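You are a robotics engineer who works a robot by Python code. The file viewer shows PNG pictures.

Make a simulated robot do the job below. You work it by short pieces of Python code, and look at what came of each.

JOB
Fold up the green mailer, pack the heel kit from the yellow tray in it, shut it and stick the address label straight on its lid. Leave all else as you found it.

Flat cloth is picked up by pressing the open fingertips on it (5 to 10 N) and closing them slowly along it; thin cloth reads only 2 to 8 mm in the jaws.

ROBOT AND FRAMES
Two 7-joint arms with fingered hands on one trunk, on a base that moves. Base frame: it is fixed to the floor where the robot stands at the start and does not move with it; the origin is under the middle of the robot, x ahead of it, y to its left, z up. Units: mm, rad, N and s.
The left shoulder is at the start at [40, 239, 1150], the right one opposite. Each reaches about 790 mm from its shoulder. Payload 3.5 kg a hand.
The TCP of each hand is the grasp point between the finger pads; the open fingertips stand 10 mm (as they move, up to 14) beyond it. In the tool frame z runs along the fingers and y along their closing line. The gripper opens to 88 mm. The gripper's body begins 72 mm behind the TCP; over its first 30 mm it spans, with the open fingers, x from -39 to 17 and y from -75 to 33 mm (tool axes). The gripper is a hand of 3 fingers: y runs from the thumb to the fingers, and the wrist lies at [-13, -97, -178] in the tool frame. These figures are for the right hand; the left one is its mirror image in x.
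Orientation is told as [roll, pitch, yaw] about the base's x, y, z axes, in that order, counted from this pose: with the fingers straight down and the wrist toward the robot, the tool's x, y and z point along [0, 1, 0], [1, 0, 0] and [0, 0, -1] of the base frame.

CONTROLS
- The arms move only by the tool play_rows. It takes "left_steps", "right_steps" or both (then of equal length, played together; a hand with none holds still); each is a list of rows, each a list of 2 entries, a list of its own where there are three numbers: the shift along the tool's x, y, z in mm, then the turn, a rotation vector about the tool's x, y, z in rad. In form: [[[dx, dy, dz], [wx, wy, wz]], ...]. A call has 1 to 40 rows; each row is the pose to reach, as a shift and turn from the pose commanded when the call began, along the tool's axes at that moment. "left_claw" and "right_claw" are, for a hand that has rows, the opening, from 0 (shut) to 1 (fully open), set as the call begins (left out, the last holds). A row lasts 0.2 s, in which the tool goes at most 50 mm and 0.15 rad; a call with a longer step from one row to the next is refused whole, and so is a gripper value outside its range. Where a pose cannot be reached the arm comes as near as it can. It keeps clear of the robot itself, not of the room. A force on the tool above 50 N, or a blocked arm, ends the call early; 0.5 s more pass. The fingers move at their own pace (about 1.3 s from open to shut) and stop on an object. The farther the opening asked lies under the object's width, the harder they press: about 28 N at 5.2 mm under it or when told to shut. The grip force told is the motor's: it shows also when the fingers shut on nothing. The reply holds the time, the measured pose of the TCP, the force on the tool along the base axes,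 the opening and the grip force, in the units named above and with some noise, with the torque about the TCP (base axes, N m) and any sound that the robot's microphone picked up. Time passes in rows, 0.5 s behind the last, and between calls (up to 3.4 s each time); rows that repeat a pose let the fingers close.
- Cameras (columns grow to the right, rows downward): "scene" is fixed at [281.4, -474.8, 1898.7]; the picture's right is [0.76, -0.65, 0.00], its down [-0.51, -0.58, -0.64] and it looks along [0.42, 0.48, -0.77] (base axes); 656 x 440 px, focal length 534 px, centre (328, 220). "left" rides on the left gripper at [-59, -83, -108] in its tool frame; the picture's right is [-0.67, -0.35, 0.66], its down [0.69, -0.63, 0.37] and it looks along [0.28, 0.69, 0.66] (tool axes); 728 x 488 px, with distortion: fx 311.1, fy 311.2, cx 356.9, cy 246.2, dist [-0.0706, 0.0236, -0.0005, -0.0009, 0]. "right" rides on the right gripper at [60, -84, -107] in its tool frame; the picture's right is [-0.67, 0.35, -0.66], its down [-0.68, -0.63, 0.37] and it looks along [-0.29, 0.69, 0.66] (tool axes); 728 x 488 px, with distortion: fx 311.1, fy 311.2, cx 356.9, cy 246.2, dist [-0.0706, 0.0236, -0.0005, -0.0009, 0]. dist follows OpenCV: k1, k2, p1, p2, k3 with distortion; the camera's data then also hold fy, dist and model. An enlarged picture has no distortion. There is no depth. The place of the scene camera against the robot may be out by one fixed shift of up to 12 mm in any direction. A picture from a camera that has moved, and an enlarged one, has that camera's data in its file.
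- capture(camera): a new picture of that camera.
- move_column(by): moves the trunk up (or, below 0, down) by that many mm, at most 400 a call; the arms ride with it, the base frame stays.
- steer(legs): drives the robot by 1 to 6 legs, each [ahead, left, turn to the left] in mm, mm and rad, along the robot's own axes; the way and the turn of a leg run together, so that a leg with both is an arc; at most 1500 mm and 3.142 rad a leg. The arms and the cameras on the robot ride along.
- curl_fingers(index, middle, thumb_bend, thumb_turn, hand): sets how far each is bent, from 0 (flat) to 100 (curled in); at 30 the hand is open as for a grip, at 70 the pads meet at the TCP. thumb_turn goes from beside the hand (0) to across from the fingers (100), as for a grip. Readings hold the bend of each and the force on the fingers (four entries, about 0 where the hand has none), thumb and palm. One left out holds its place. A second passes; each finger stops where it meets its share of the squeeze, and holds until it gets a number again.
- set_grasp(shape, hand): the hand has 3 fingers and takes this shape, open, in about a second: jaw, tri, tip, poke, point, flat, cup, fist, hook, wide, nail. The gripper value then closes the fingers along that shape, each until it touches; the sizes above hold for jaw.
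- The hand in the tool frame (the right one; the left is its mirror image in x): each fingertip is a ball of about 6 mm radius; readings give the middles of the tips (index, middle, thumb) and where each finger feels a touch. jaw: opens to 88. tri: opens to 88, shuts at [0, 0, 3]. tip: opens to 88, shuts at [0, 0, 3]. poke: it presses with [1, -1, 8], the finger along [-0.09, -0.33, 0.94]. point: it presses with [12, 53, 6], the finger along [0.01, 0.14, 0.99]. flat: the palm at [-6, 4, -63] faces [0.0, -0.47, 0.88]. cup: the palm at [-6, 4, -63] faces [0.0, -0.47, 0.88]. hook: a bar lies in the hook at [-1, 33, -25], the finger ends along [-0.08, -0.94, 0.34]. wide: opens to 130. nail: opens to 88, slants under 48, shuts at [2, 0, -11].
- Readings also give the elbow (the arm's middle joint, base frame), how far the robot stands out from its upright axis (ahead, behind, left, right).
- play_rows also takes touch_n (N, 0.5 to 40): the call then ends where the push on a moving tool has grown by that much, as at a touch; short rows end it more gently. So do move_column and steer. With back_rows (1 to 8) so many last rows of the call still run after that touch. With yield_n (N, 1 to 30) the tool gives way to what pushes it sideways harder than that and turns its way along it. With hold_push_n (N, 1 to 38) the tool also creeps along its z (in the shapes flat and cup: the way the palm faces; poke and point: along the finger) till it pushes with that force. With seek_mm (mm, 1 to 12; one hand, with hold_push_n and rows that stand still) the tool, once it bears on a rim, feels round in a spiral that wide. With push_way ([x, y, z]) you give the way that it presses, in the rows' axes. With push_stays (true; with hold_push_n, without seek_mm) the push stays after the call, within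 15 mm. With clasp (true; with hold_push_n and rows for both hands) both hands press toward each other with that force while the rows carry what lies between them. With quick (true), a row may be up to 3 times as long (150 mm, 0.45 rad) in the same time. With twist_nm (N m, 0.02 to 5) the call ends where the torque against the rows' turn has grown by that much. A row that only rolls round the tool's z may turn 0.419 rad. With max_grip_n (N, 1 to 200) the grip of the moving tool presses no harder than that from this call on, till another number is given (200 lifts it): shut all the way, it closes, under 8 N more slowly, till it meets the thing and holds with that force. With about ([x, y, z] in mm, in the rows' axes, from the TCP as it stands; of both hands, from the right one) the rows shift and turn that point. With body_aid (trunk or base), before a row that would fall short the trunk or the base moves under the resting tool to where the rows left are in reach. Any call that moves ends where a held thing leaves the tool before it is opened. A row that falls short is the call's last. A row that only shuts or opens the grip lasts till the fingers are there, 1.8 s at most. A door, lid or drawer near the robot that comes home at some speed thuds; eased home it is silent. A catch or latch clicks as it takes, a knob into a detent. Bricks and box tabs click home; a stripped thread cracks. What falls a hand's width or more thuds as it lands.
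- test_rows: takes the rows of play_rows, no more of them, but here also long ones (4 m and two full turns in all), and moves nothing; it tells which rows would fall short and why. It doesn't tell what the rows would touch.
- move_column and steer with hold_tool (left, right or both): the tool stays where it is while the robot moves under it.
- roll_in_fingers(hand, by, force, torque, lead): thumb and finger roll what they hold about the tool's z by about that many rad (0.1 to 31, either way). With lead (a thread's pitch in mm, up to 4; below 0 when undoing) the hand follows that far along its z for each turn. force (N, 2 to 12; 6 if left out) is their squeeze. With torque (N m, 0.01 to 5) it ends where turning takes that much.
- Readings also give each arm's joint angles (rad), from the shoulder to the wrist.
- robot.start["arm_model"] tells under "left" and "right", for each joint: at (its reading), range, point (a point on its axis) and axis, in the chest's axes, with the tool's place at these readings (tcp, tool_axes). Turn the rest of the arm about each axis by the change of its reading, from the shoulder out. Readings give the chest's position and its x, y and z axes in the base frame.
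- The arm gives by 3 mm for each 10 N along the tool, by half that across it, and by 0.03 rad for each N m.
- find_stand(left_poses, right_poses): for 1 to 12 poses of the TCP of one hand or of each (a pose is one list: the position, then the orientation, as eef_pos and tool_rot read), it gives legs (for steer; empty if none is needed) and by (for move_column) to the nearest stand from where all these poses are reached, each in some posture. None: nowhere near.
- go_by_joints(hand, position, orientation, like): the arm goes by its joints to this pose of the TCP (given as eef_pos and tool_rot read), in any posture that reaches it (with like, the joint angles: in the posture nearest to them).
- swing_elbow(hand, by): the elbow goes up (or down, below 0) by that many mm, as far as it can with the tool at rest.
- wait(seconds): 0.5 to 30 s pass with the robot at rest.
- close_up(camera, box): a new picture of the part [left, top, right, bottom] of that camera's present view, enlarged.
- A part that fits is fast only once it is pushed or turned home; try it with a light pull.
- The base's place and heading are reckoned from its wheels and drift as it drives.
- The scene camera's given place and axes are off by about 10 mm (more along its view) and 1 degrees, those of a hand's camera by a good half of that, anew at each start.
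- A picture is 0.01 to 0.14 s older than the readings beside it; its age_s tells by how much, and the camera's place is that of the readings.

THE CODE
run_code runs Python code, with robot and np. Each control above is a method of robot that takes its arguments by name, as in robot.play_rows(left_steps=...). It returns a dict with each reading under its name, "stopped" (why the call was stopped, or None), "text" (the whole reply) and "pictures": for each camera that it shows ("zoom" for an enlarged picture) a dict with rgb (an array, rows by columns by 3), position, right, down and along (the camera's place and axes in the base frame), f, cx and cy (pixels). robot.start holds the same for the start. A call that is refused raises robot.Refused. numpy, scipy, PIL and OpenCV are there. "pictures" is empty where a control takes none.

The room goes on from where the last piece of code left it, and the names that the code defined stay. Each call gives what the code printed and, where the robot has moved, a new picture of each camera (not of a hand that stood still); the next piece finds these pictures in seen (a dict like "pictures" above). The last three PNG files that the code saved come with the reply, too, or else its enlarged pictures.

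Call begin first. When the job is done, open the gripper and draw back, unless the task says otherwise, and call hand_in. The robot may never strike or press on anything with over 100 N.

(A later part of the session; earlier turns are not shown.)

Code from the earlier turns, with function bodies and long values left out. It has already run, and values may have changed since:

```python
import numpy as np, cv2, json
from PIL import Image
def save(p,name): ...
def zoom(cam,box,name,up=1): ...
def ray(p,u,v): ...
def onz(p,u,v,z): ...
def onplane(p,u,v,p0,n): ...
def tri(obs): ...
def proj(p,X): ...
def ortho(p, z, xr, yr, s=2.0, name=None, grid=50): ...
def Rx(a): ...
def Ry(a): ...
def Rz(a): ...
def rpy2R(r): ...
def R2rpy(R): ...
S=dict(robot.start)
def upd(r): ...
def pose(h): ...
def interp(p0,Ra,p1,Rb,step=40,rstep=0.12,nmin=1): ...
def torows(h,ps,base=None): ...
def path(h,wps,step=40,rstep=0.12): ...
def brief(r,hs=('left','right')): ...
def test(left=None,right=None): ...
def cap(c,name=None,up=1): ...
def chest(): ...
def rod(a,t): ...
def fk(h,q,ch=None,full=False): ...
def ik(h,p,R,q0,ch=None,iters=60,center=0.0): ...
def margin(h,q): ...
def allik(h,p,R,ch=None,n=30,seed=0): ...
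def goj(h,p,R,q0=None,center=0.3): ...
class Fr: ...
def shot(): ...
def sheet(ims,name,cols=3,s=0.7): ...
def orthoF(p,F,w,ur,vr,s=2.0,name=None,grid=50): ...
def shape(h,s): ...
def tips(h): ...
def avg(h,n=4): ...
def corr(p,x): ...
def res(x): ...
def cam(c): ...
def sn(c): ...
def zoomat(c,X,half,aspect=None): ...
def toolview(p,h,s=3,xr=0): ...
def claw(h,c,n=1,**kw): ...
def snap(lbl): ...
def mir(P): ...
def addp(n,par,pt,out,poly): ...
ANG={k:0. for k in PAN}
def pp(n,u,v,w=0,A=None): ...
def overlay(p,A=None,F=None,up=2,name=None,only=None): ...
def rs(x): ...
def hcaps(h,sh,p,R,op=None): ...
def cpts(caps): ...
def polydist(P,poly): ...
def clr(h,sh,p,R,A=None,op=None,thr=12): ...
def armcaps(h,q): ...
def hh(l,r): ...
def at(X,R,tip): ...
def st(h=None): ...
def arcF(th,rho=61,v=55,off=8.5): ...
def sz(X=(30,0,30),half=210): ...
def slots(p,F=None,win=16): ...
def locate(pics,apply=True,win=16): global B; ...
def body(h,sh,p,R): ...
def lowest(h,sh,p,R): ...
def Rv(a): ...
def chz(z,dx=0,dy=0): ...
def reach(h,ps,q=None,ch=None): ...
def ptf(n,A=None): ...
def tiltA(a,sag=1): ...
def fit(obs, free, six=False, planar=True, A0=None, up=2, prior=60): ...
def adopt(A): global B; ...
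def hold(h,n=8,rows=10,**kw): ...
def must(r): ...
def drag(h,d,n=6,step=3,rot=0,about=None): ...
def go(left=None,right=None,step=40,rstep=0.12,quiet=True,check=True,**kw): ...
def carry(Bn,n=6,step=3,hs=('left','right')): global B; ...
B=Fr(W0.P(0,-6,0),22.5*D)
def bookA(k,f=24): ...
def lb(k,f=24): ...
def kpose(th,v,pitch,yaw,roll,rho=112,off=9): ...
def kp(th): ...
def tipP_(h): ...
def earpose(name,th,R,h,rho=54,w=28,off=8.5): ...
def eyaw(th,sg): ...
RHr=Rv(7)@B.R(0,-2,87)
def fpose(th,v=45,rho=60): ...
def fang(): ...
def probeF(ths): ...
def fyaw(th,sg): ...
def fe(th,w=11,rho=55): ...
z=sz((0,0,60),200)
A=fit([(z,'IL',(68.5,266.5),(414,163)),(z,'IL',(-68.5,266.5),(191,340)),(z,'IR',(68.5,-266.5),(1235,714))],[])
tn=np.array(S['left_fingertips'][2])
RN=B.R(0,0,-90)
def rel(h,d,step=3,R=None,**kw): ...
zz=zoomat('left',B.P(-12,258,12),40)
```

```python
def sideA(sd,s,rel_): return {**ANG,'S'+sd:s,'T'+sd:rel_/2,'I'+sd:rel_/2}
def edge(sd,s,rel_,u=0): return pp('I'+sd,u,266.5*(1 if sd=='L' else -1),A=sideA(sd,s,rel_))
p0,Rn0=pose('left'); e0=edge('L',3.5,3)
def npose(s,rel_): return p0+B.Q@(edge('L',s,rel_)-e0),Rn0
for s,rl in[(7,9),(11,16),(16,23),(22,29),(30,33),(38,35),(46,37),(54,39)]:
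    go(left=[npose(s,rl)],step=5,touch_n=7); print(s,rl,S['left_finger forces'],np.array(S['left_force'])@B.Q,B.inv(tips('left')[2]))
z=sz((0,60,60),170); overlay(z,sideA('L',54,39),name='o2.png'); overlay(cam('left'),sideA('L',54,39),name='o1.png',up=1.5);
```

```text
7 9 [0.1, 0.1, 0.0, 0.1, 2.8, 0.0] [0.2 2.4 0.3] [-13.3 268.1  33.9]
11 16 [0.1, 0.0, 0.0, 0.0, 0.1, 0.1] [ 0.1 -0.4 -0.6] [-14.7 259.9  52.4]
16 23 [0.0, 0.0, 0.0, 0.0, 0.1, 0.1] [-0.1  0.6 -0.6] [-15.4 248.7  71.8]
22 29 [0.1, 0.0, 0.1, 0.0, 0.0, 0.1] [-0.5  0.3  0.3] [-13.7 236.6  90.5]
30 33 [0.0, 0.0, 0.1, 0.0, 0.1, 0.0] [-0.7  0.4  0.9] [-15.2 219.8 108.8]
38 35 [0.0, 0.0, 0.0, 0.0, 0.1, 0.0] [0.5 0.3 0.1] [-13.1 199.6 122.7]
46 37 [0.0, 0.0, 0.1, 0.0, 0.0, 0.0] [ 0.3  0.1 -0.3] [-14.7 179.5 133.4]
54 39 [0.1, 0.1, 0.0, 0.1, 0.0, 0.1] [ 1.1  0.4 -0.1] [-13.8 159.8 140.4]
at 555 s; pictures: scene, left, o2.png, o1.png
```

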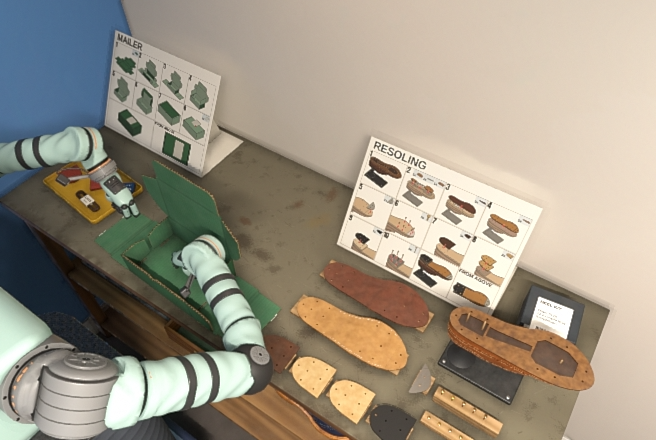

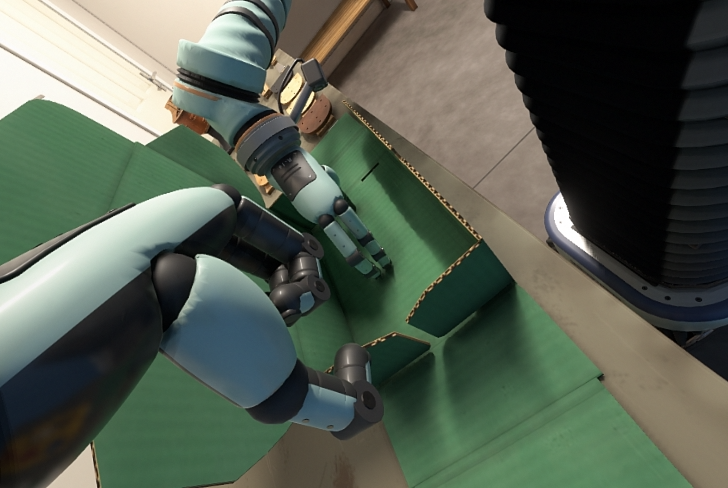

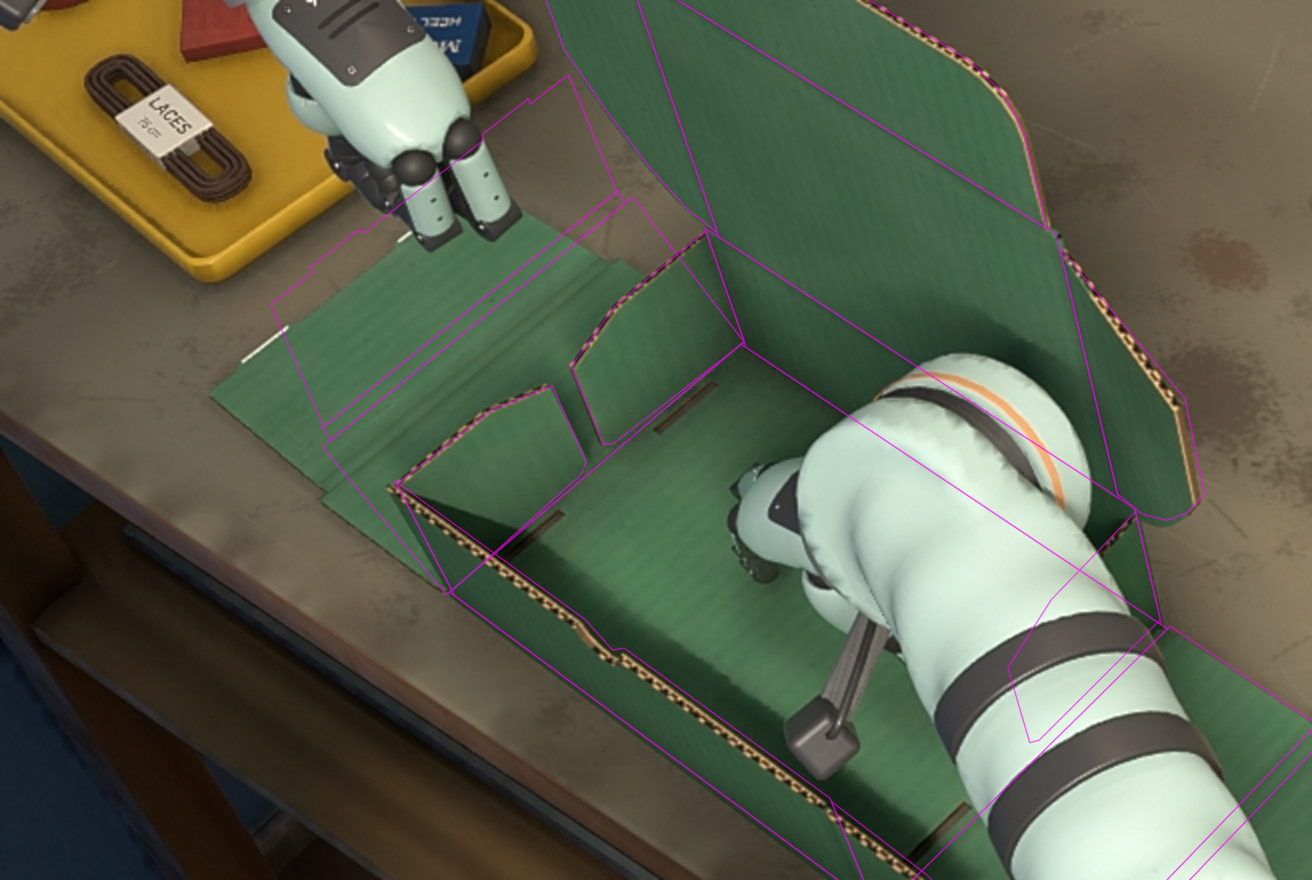

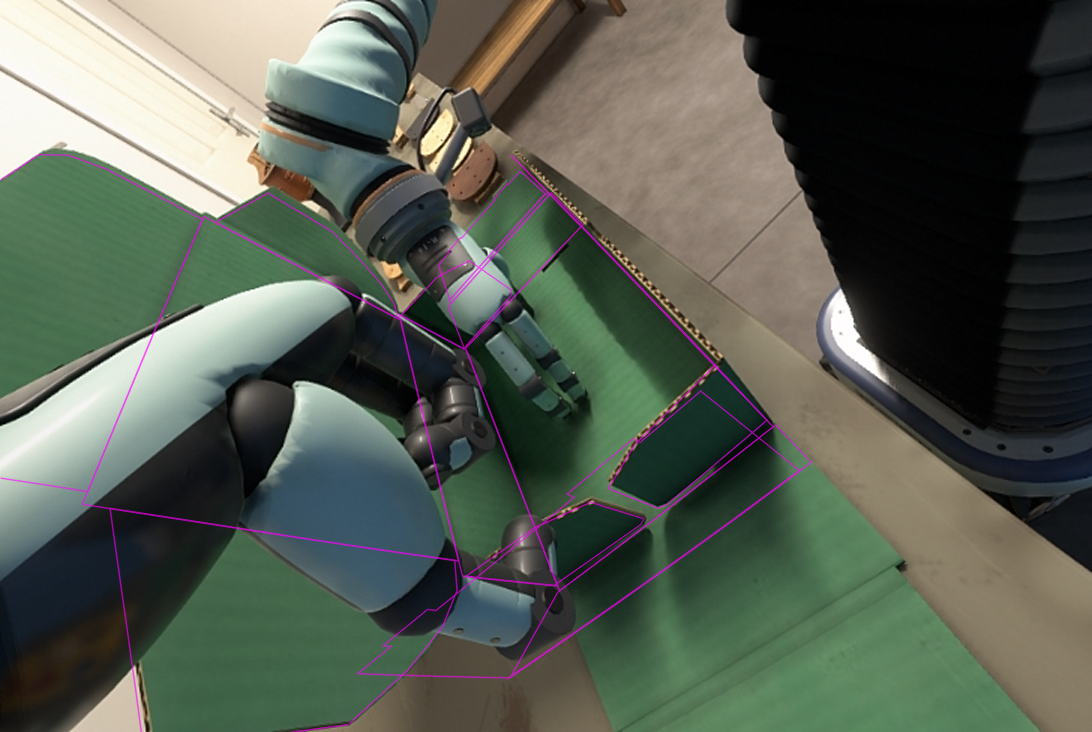

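```python
go(left=[(at([-14,250,70],RN,tn),RN),(at([-14,277,30],RN,tn),RN),(at([-14,276,8],RN,tn),RN)],step=20)
go(left=[(at([-14,275.5,2.6],RN,tn),RN)],step=2,quiet=False)
rel('left',[0,-5,0],1); 
print(S['left_finger forces'][4])
zz=zoomat('left',B.P(-12,262,0),35); overlay(zz,name='o2.png');
```

```text
left B: [-13.6 249.4  -7.8] rpy [  0.3   0.3 -90.1] tips [[-17.5, 258.6, 32.5], [-5.8, 252.3, 31.7], [-13.6, 275.2, 4.1]] F [-0.1 -0.1 -0.5] ff [0.1, 0.0, 0.0, 0.1, 0.1, 0.1]
left B: [-14.9 245.   -8.2] rpy [  0.3   0.2 -90.1] tips [[-18.8, 254.3, 32.1], [-7.1, 247.9, 31.3], [-14.9, 270.8, 3.6]] F [0.  0.  0.9] ff [0.1, 0.0, 0.1, 0.1, 0.0, 0.1]
0.0
at 565 s; pictures: scene, left, o2.png
```

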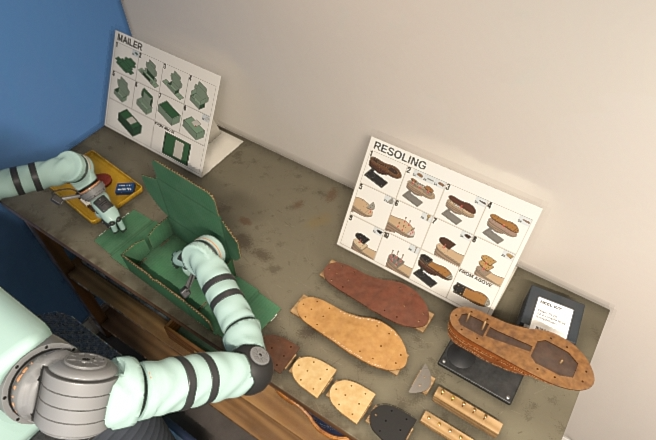

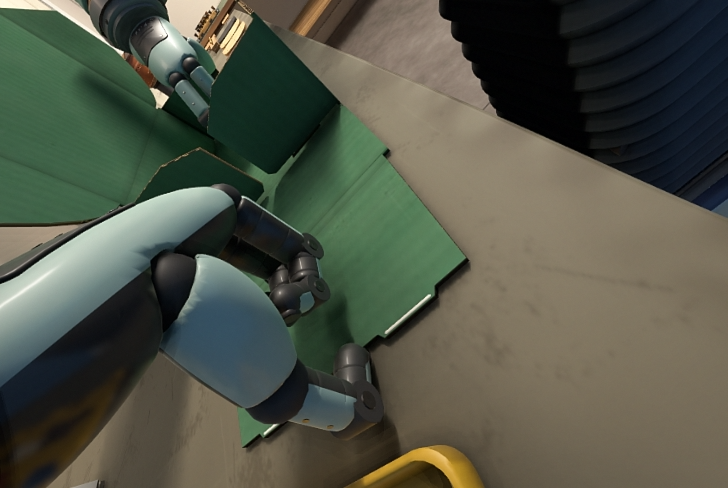

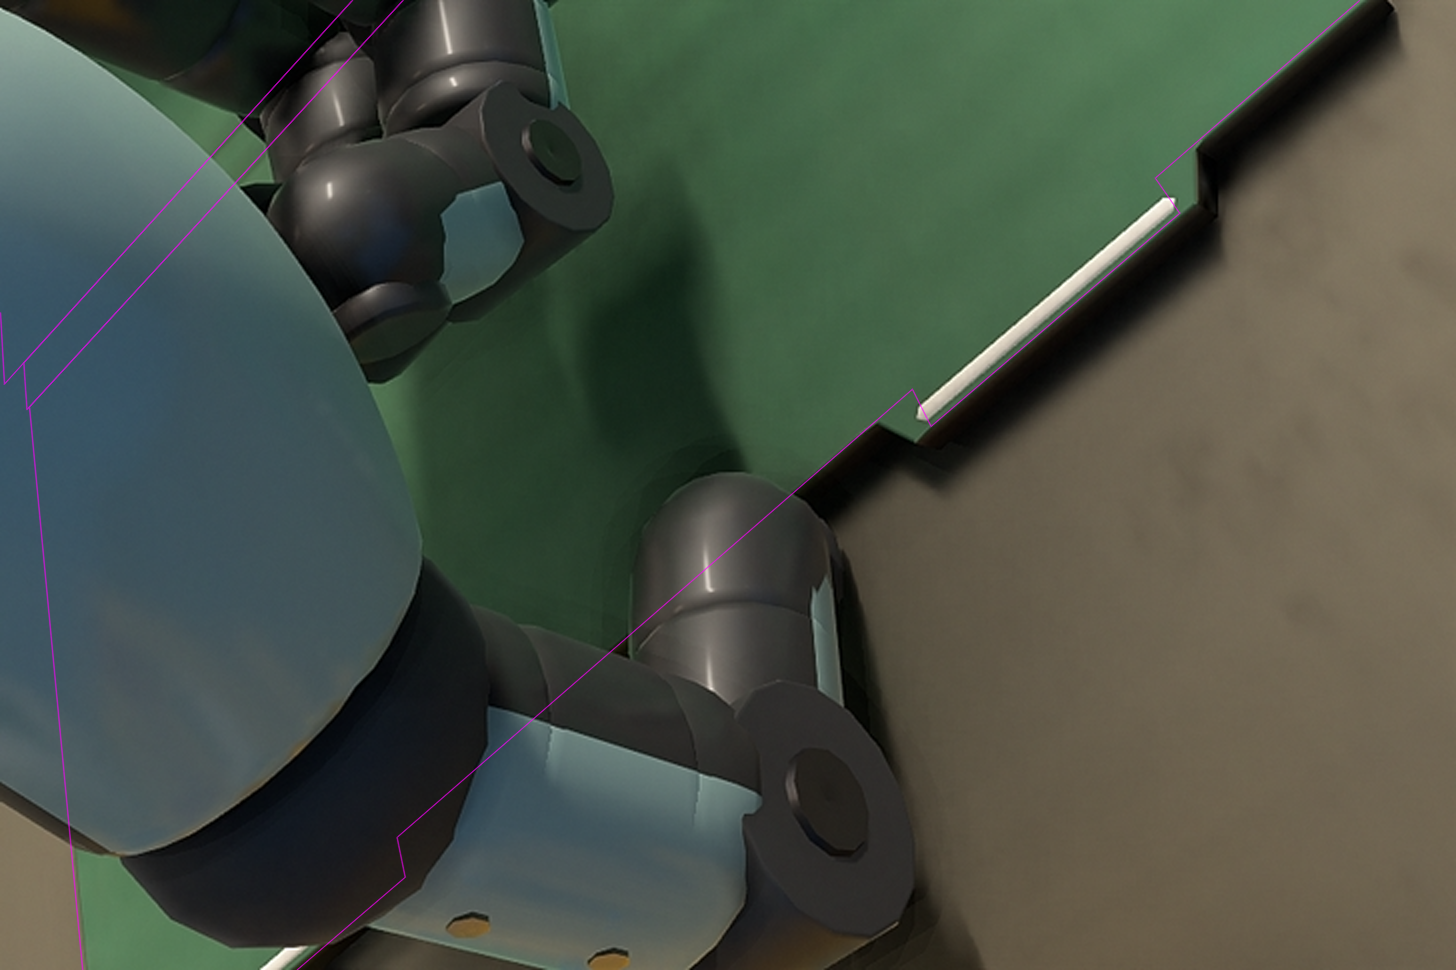

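```python
def relq(h,d,step=3,**kw):
    p,Rr=pose(h); n=max(1,int(np.ceil(np.linalg.norm(d)/step))); d=B.Q@np.array(d,float)
    r=upd(robot.play_rows(**{h+'_steps':[[(Rr.T@d*i/n).tolist(),[0,0,0]] for i in range(1,n+1)]},**kw))
    if r['stopped'] or 'short' in r['text']: print(r['stopped'],r['text'][-200:]); raise RuntimeError('stopped')
    return r
def thumb(h): return S[h+'_finger forces'][4]
def nail_in(h,sg):
    for i in range(8):
        relq(h,[0,-sg*1.0,0],1); print(round(thumb(h),1),end=' ')
        if thumb(h)>3.5: break
    st(h)
def nail_arc(h,sd,phis,ph0=1):
    e=edge(sd,0,ph0)
    for ph in phis:
        e2=edge(sd,0,ph); relq(h,e2-e,3); e=e2
        print(ph,thumb(h),np.array(S[h+'_force'])@B.Q,B.inv(tips(h)[2]))
        if thumb(h)<0.8: print('lost'); return False
    return True
relq('left',[0,0,-1],1); nail_in('left',1)
ok=nail_arc('left','L',[6,12,20,28,36,44,52,60,68])
z=sz((0,90,40),170); overlay(z,sideA('L',0,68),name='o2.png'); overlay(cam('left'),sideA('L',0,68),name='o1.png',up=1.5);
```

```text
2.6 2.7 4.7 left B: [-13.9 243.   -7.7] rpy [  0.3   0.4 -90.2] tips [[-17.8, 252.2, 32.6], [-6.1, 245.8, 31.8], [-14.0, 270.2, 3.7]] F [0.8 4.8 1.2] ff [0.0, 0.1, 0.1, 0.1, 4.7, 0.0]
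6 3.1 [ 0.7  2.3 -0.2] [-14.9 270.5   7.3]
12 4.2 [0.5 4.8 0.3] [-15.3 270.5  16.1]
20 5.4 [0.8 6.5 0.5] [-14.1 267.4  26.5]
28 6.2 [0.8 7.  0.9] [-15.3 264.2  35. ]
36 6.4 [0.3 6.3 1.9] [-15.  259.   45.1]
44 7.4 [0.7 6.9 4.6] [-15.5 251.9  55. ]
52 7.7 [-0.2  5.9  5.6] [-15.2 243.6  61.7]
60 7.9 [-0.3  5.6  6.1] [-16.  235.8  67.4]
68 8.0 [-0.3  4.8  6.5] [-13.1 224.4  72.7]
at 587 s; pictures: scene, left, o2.png, o1.png
```

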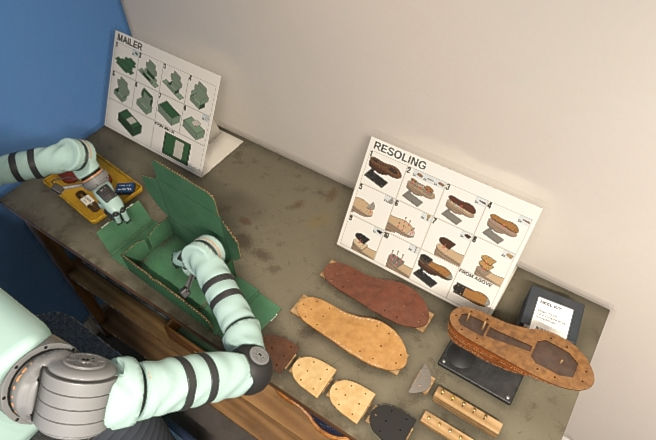

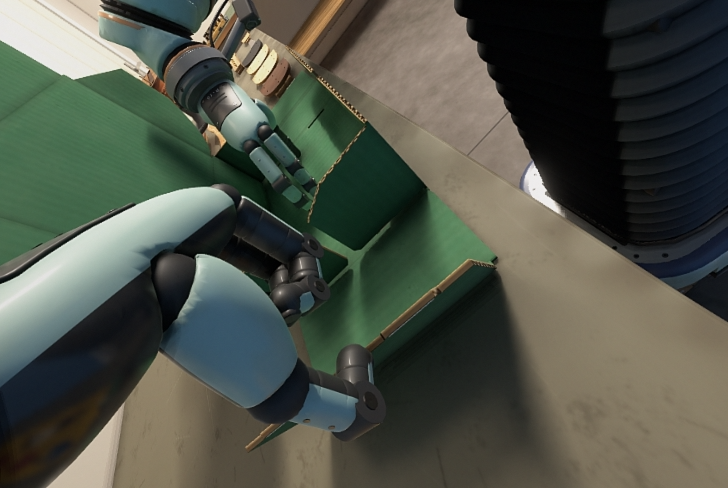

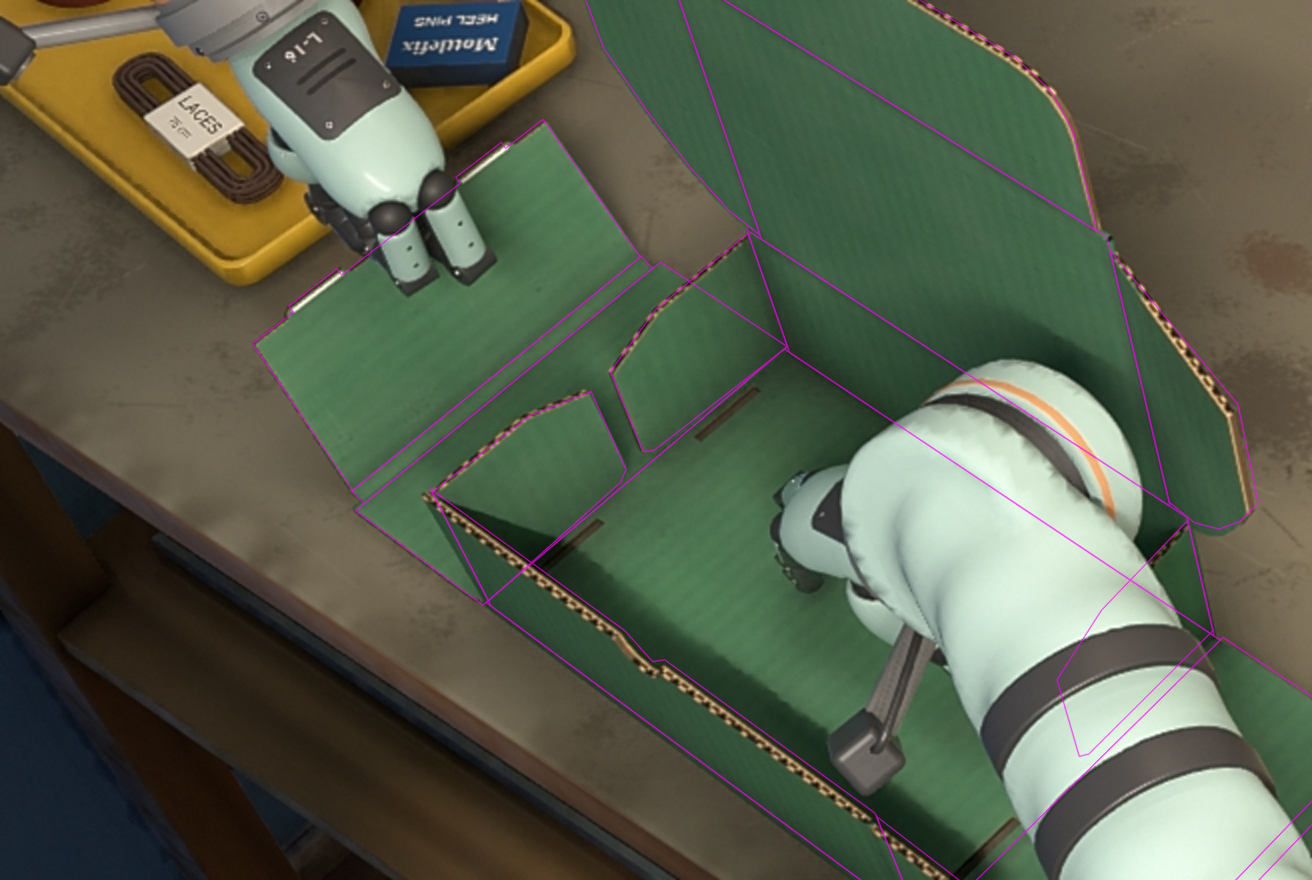

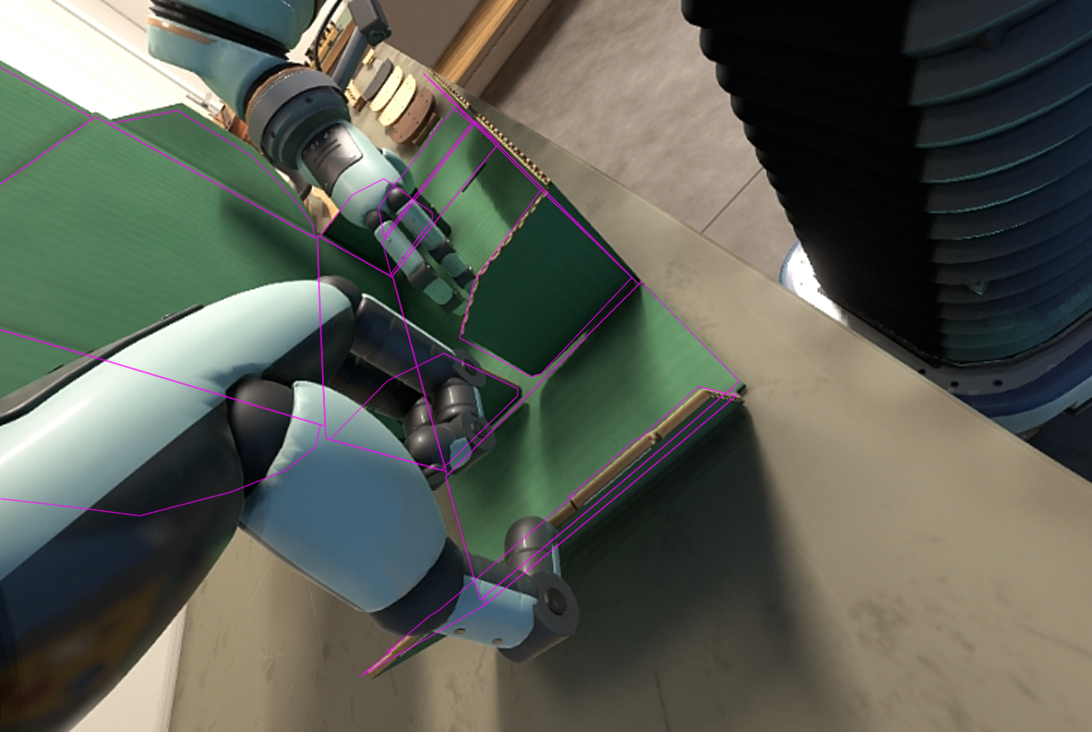

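```python
e=edge('L',0,68)
for ph in(76,84,92,98):
    e2=edge('L',0,ph); relq('left',e2-e+[0,0,0.3],3); e=e2; print(ph,thumb('left'),np.array(S['left_force'])@B.Q,B.inv(tips('left')[2]))
    if thumb('left')<0.8: print('lost'); break
else:
  for ph in(84,70,60,52,44,36):
    e2=edge('L',0,ph); relq('left',e2-e+[0,0.7,0.5],4); e=e2; print(ph,thumb('left'),np.array(S['left_force'])@B.Q,B.inv(tips('left')[2]))
z=sz((0,90,40),170); overlay(z,sideA('L',0,45),name='o2.png'); overlay(cam('left'),sideA('L',0,45),name='o1.png',up=1.5);
```

```text
76 4.4 [0.1 1.8 4.6] [-14.6 213.5  78.4]
84 0.0 [ 0.1 -0.1  0.6] [-14.5 202.6  77.4]
lost
at 595 s; pictures: scene, left, o2.png, o1.png
```

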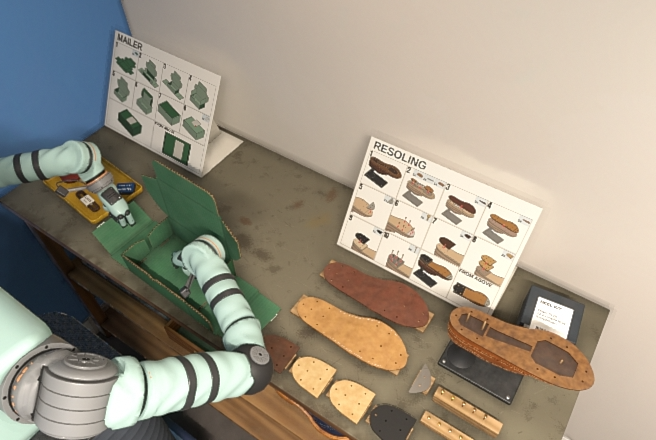

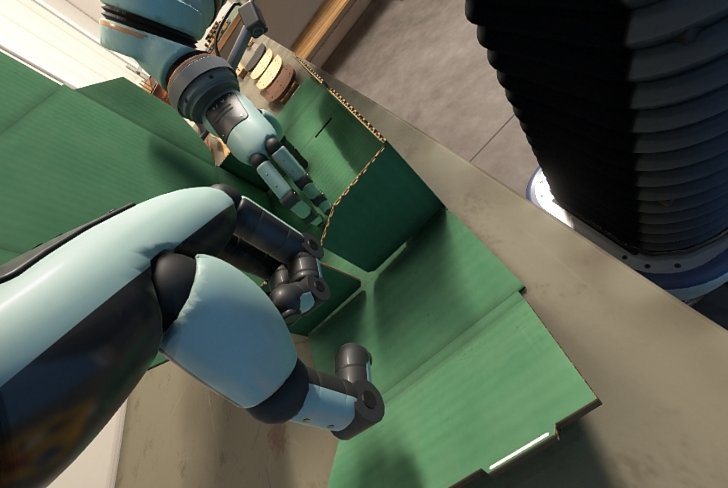

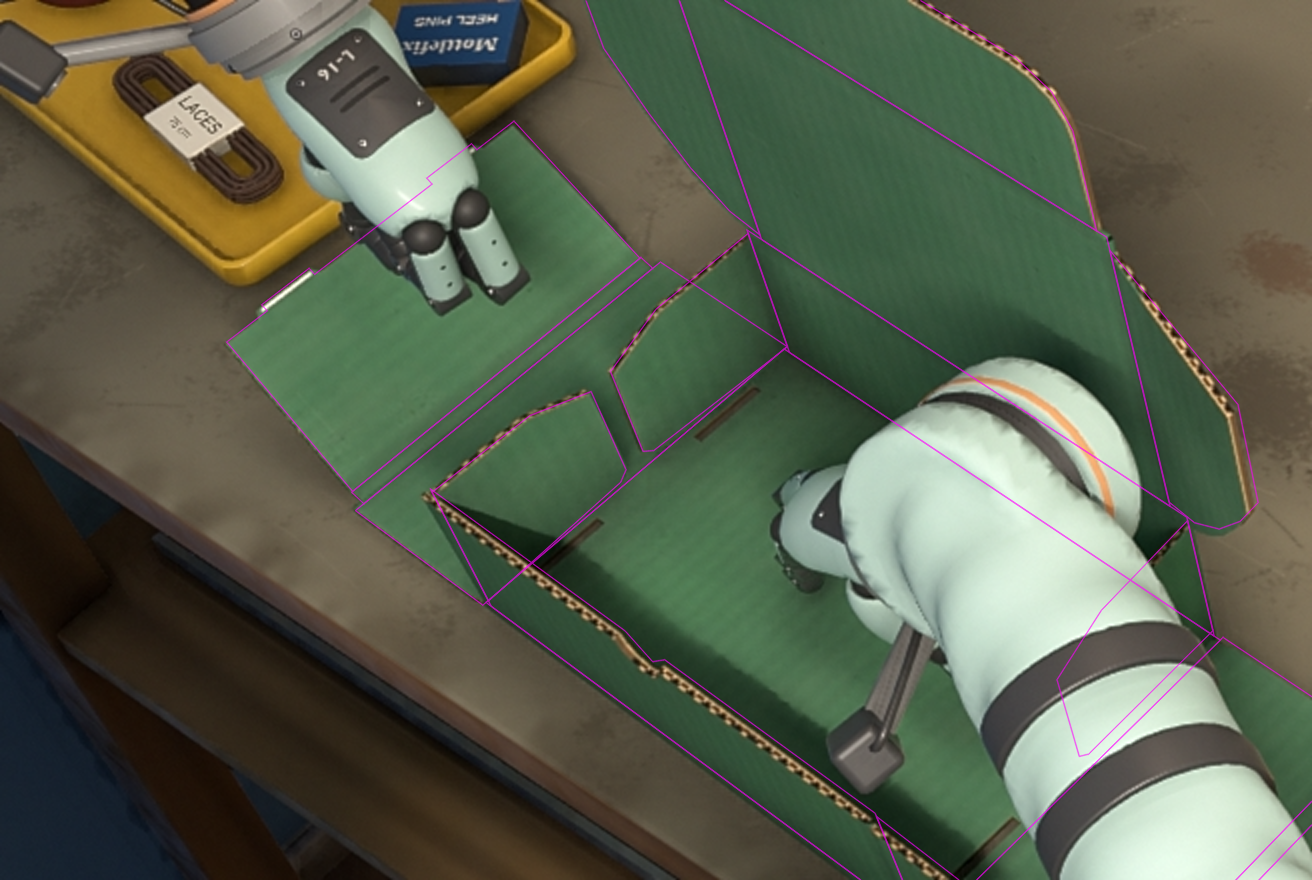

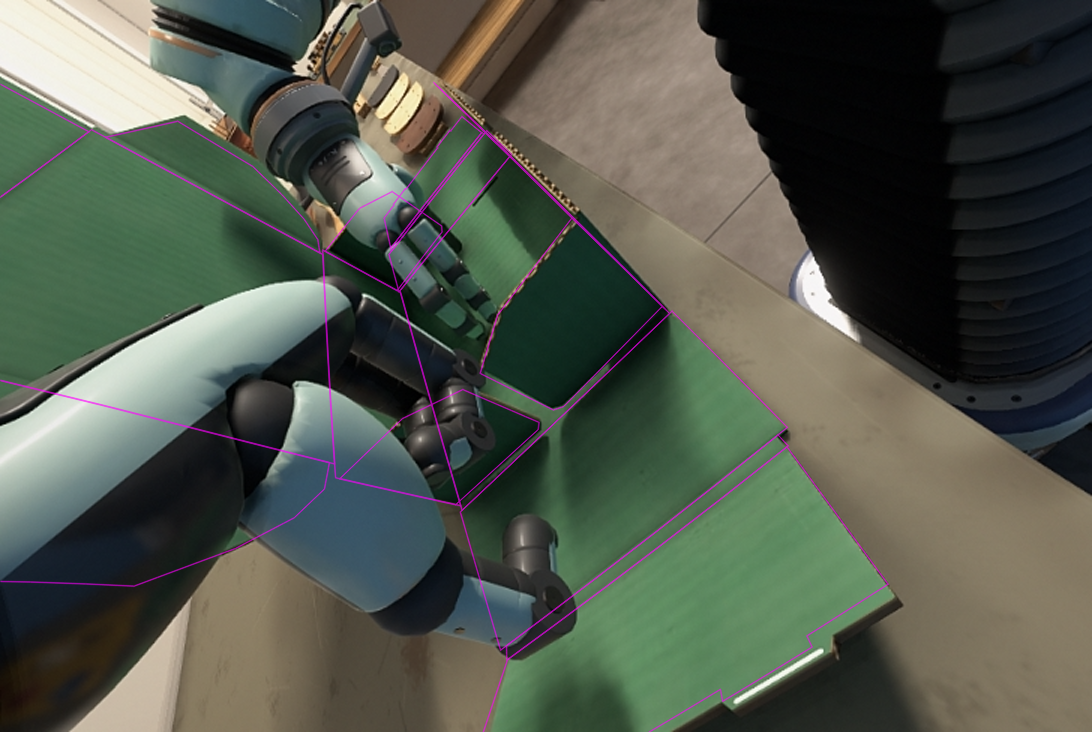

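```python
ANG['TL']=ANG['IL']=22
p,R=pose('left'); go(left=[(p+B.Q@[0,20,45],R),(B.P(-10,350,60),B.R(0,-12,-88))],step=25)
shape('left','flat')
def spose(h,sd,s,ph,d=48,pitch=-14,off=8.5,u=0):
    sg=1 if sd=='L' else -1; R=B.R(0,pitch,-sg*88)
    return at(pp('I'+sd,u,sg*(195+d),-off,A=sideA(sd,s,ph)),R,np.array([9*sg,86,-13.5])),R
SP=[(0,30),(0,44),(10,55),(25,62),(45,65),(65,66),(85,68),(90,78),(90,92),(90,106)]
for s,ph in SP:
    q=spose('left','L',s,ph); print(s,ph,clr('left','flat',*q,A=sideA('L',s,max(ph,44))),lowest('left','flat',*q),hh(hcaps('left','flat',*q),hcaps('right','jaw',*pose('right'))))
q=spose('left','L',0,30)
wp=[(q[0]+B.Q@[0,35,22],q[1]),q]
for qq in path('left',wp,20,0.2): print(clr('left','flat',*qq),end='; ')
test(left=wp+[spose('left','L',*x) for x in SP]); print(S['left_elbow'],S['stands out'])
```

```text
left flat [[-10.0, 76.8, -16.2], [10.9, 86.7, -12.6], [-39.6, 44.3, -38.6]] [6.0, 2.0, 34.0, 20.0]
0 30 {'IL': ('m2', 11.0)} ('m2', 15.3) ('m2', 'm1', 203.0)
0 44 {'IL': ('m2', -1.1)} ('m2', 26.7) ('m2', 'm1', 197.8)
10 55 {'IL': ('m2', -1.1)} ('m2', 53.6) ('m2', 'm1', 187.1)
25 62 {'IL': ('m2', -0.9)} ('m2', 80.8) ('m2', 'm0', 168.4)
45 65 {'IL': ('m2', -0.5)} ('m2', 103.0) ('m2', 'm0', 142.1)
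65 66 {'IL': ('m2', -0.2)} ('m2', 111.4) ('m2', 'm0', 111.4)
85 68 {'IL': ('m2', 0.3)} ('m2', 104.8) ('m2', 'palm', 71.5)
90 78 {'IL': ('m2', 0.5)} ('m2', 93.4) ('m2', 'palm', 54.8)
90 92 {'IL': ('m2', 0.8)} ('m2', 81.4) ('m2', 'm0', 46.6)
90 106 {'SL': ('t2', 9.1), 'TL': ('t2', 3.1), 'IL': ('m2', 0.9)} ('m2', 68.9) ('m2', 'm0', 40.0)
{}; {}; {}; {}; {}; {'IL': ('m2', 11.0)}; every row is in reach
left fingertips at the last pose, as now bent (base frame): [[454.0, 393.0, 882.0], [475.0, 390.0, 880.0], [421.0, 422.0, 893.0]]
[101.1, 715.7, 1061.2] [504.0, 258.0, 583.0, 412.0]
at 602 s; pictures: scene, left
```

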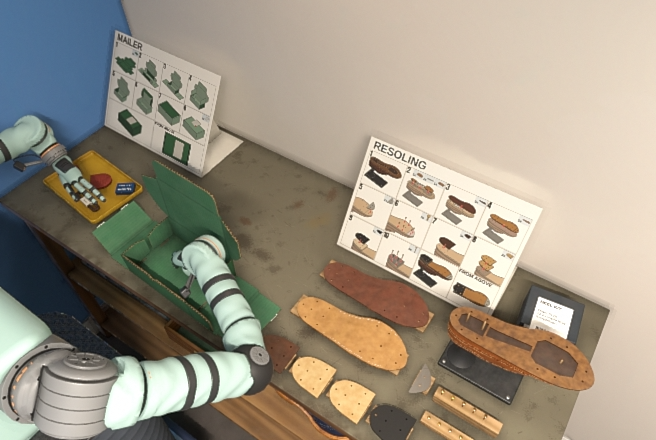

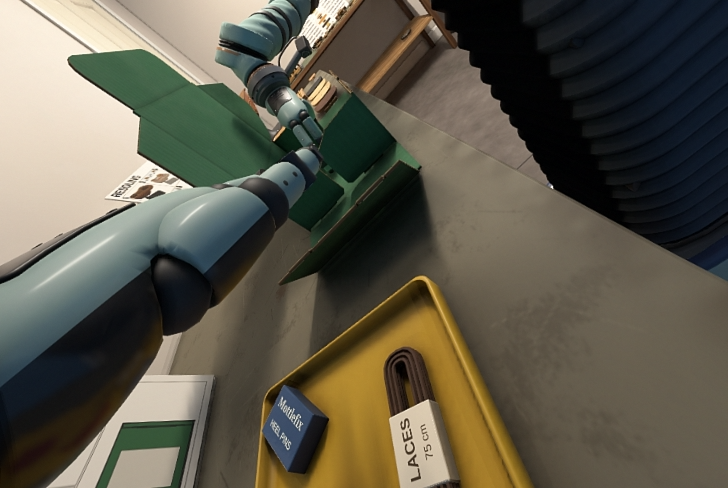

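```python
go(left=wp,step=15)
for s,ph in SP[1:9]:
    go(left=[spose('left','L',s,ph)],step=5,touch_n=8); print(s,ph,S['left_finger forces'][:2],np.array(S['left_force'])@B.Q,B.inv(tips('left')[1]),B.inv(tips('right')[1]))
z=sz((0,60,60),150); overlay(z,sideA('L',90,92),name='o2.png'); overlay(cam('right'),sideA('L',90,92),name='o1.png',up=1.5);
```

```text
0 44 [0.1, 0.4] [-0.1  0.3 -0.4] [  0.5 231.6  34.2] [14.9 22.7  6.2]
10 55 [0.1, 1.0] [-0.4  1.2 -0.3] [  0.5 218.6  58.3] [14.7 22.3  5. ]
25 62 [0.0, 1.0] [-0.6  1.7 -0.1] [ -0.6 193.4  88.5] [14.6 22.9  6.3]
45 65 [0.0, 1.1] [-0.5  0.6 -0.6] [  0.2 157.8 110.3] [14.6 23.   6. ]
65 66 [0.1, 1.0] [ 0.6  0.6 -0.7] [ -1.4 119.3 119.3] [14.6 23.   6.1]
85 68 [0.1, 1.0] [-1.2 -0.1  0.4] [  2.2  76.4 109.9] [14.6 23.   6.1]
90 78 [0.0, 1.0] [ 0.2 -0.3  1.6] [  0.8  64.  100.4] [14.4 23.   5.8]
90 92 [0.0, 1.0] [ 0.3 -0.1  0.8] [ 0.2 61.  86.4] [15.2 22.1  4.8]
at 631 s; pictures: scene, left, o2.png, o1.png
```

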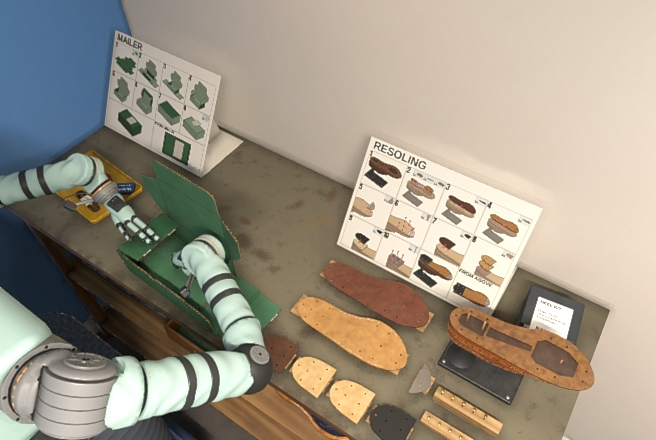

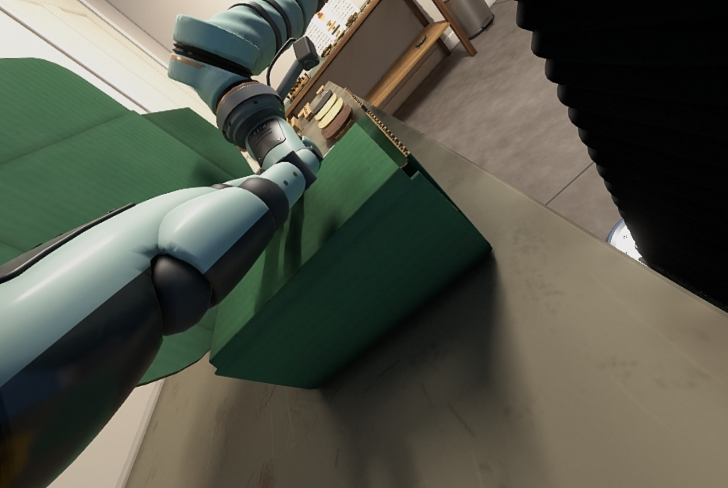

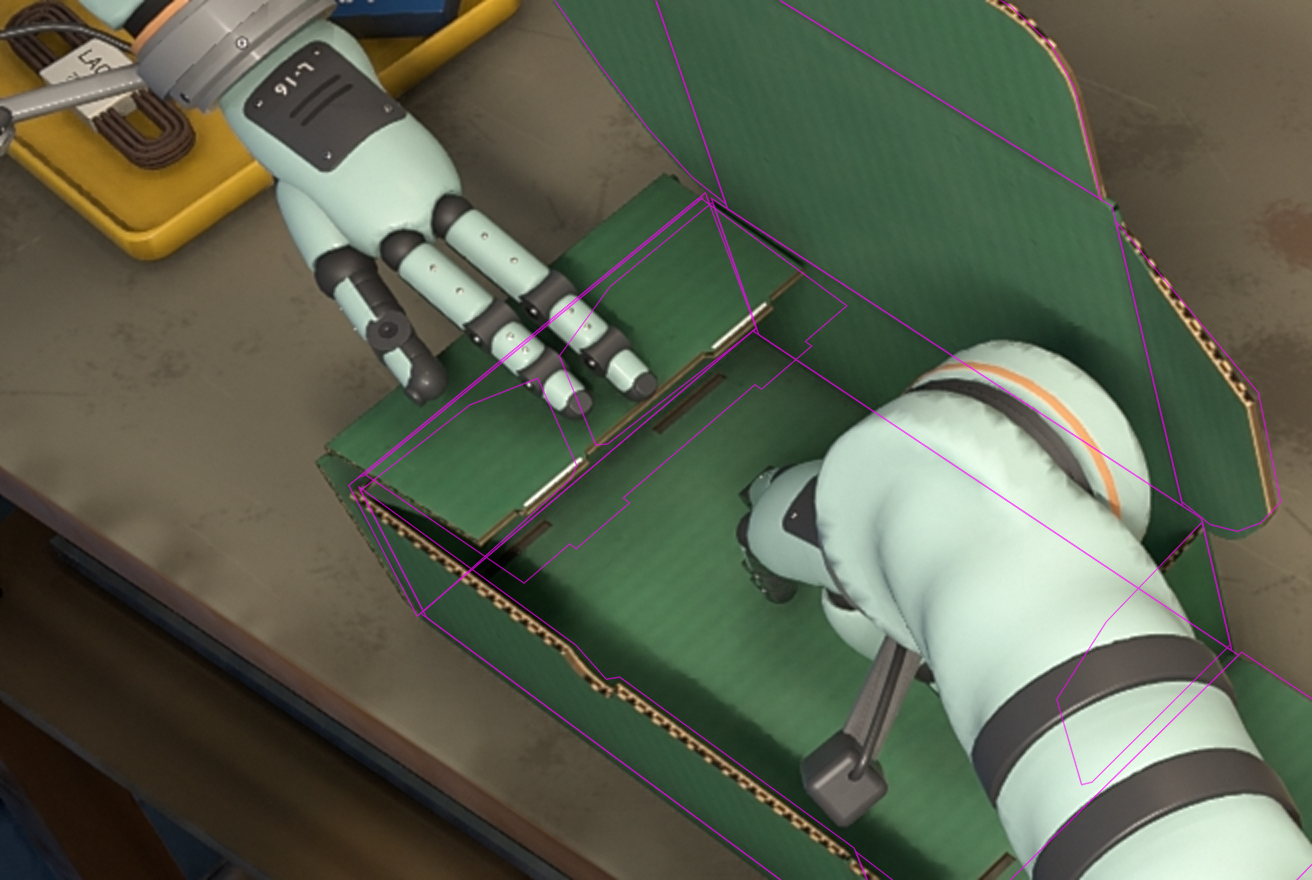

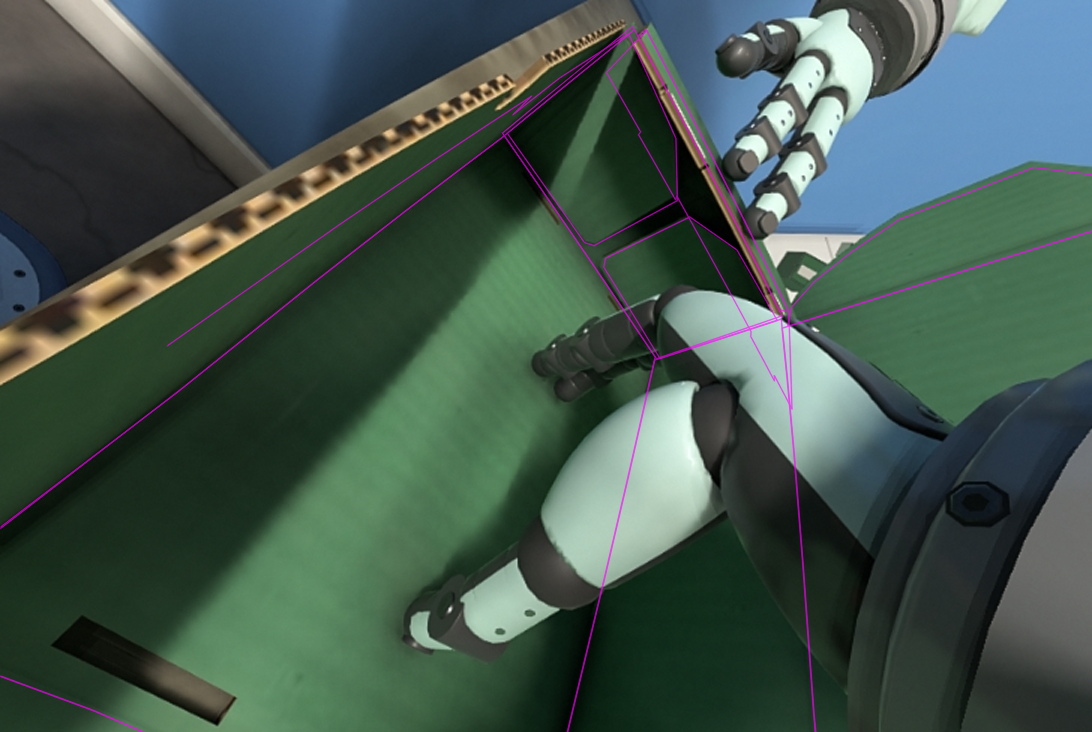

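```python
go(left=[spose('left','L',s,ph) for s,ph in[(90,75),(80,62),(62,52),(50,45)]],step=8); print(S['left_finger forces'])
p,R=pose('left'); go(left=[(p+B.Q@[0,30,25],R)],step=20)
shape('left','jaw')
# move the hold to the right, out of the inner flap's sweep
p,R=pose('right'); go(right=[(p+[0,0,22],R)],step=8)
claw('right',0.55)
go(right=[(B.P(8,-45,26),RHr),(B.P(8,-45,14),RHr)],step=10)
hold('right',16,8)
z=sz((0,60,60),150); overlay(z,sideA('L',55,65),name='o2.png'); overlay(cam('right'),sideA('L',55,65),name='o1.png',up=1.5);
```

```text
[0.0, 0.1, 0.0, 0.0, 0.1, 0.0]
left jaw [[-5.7, 51.3, 0.9], [8.8, 52.2, 3.3], [-8.5, -42.6, 2.8]] [29.0, 29.0, 33.0, 89.0]
right B: [  6.8 -45.9   9.6] rpy [-7.3 -1.8 88.9] tips [[2.6, -16.0, 6.1], [17.4, -16.5, 9.0], [6.8, -77.3, 6.7]] F [ 0.1 -0.5 15.3] ff [0.1, 0.0, 0.1, 0.0, 16.0, 0.0]
at 647 s; pictures: scene, right, left, o2.png, o1.png
```

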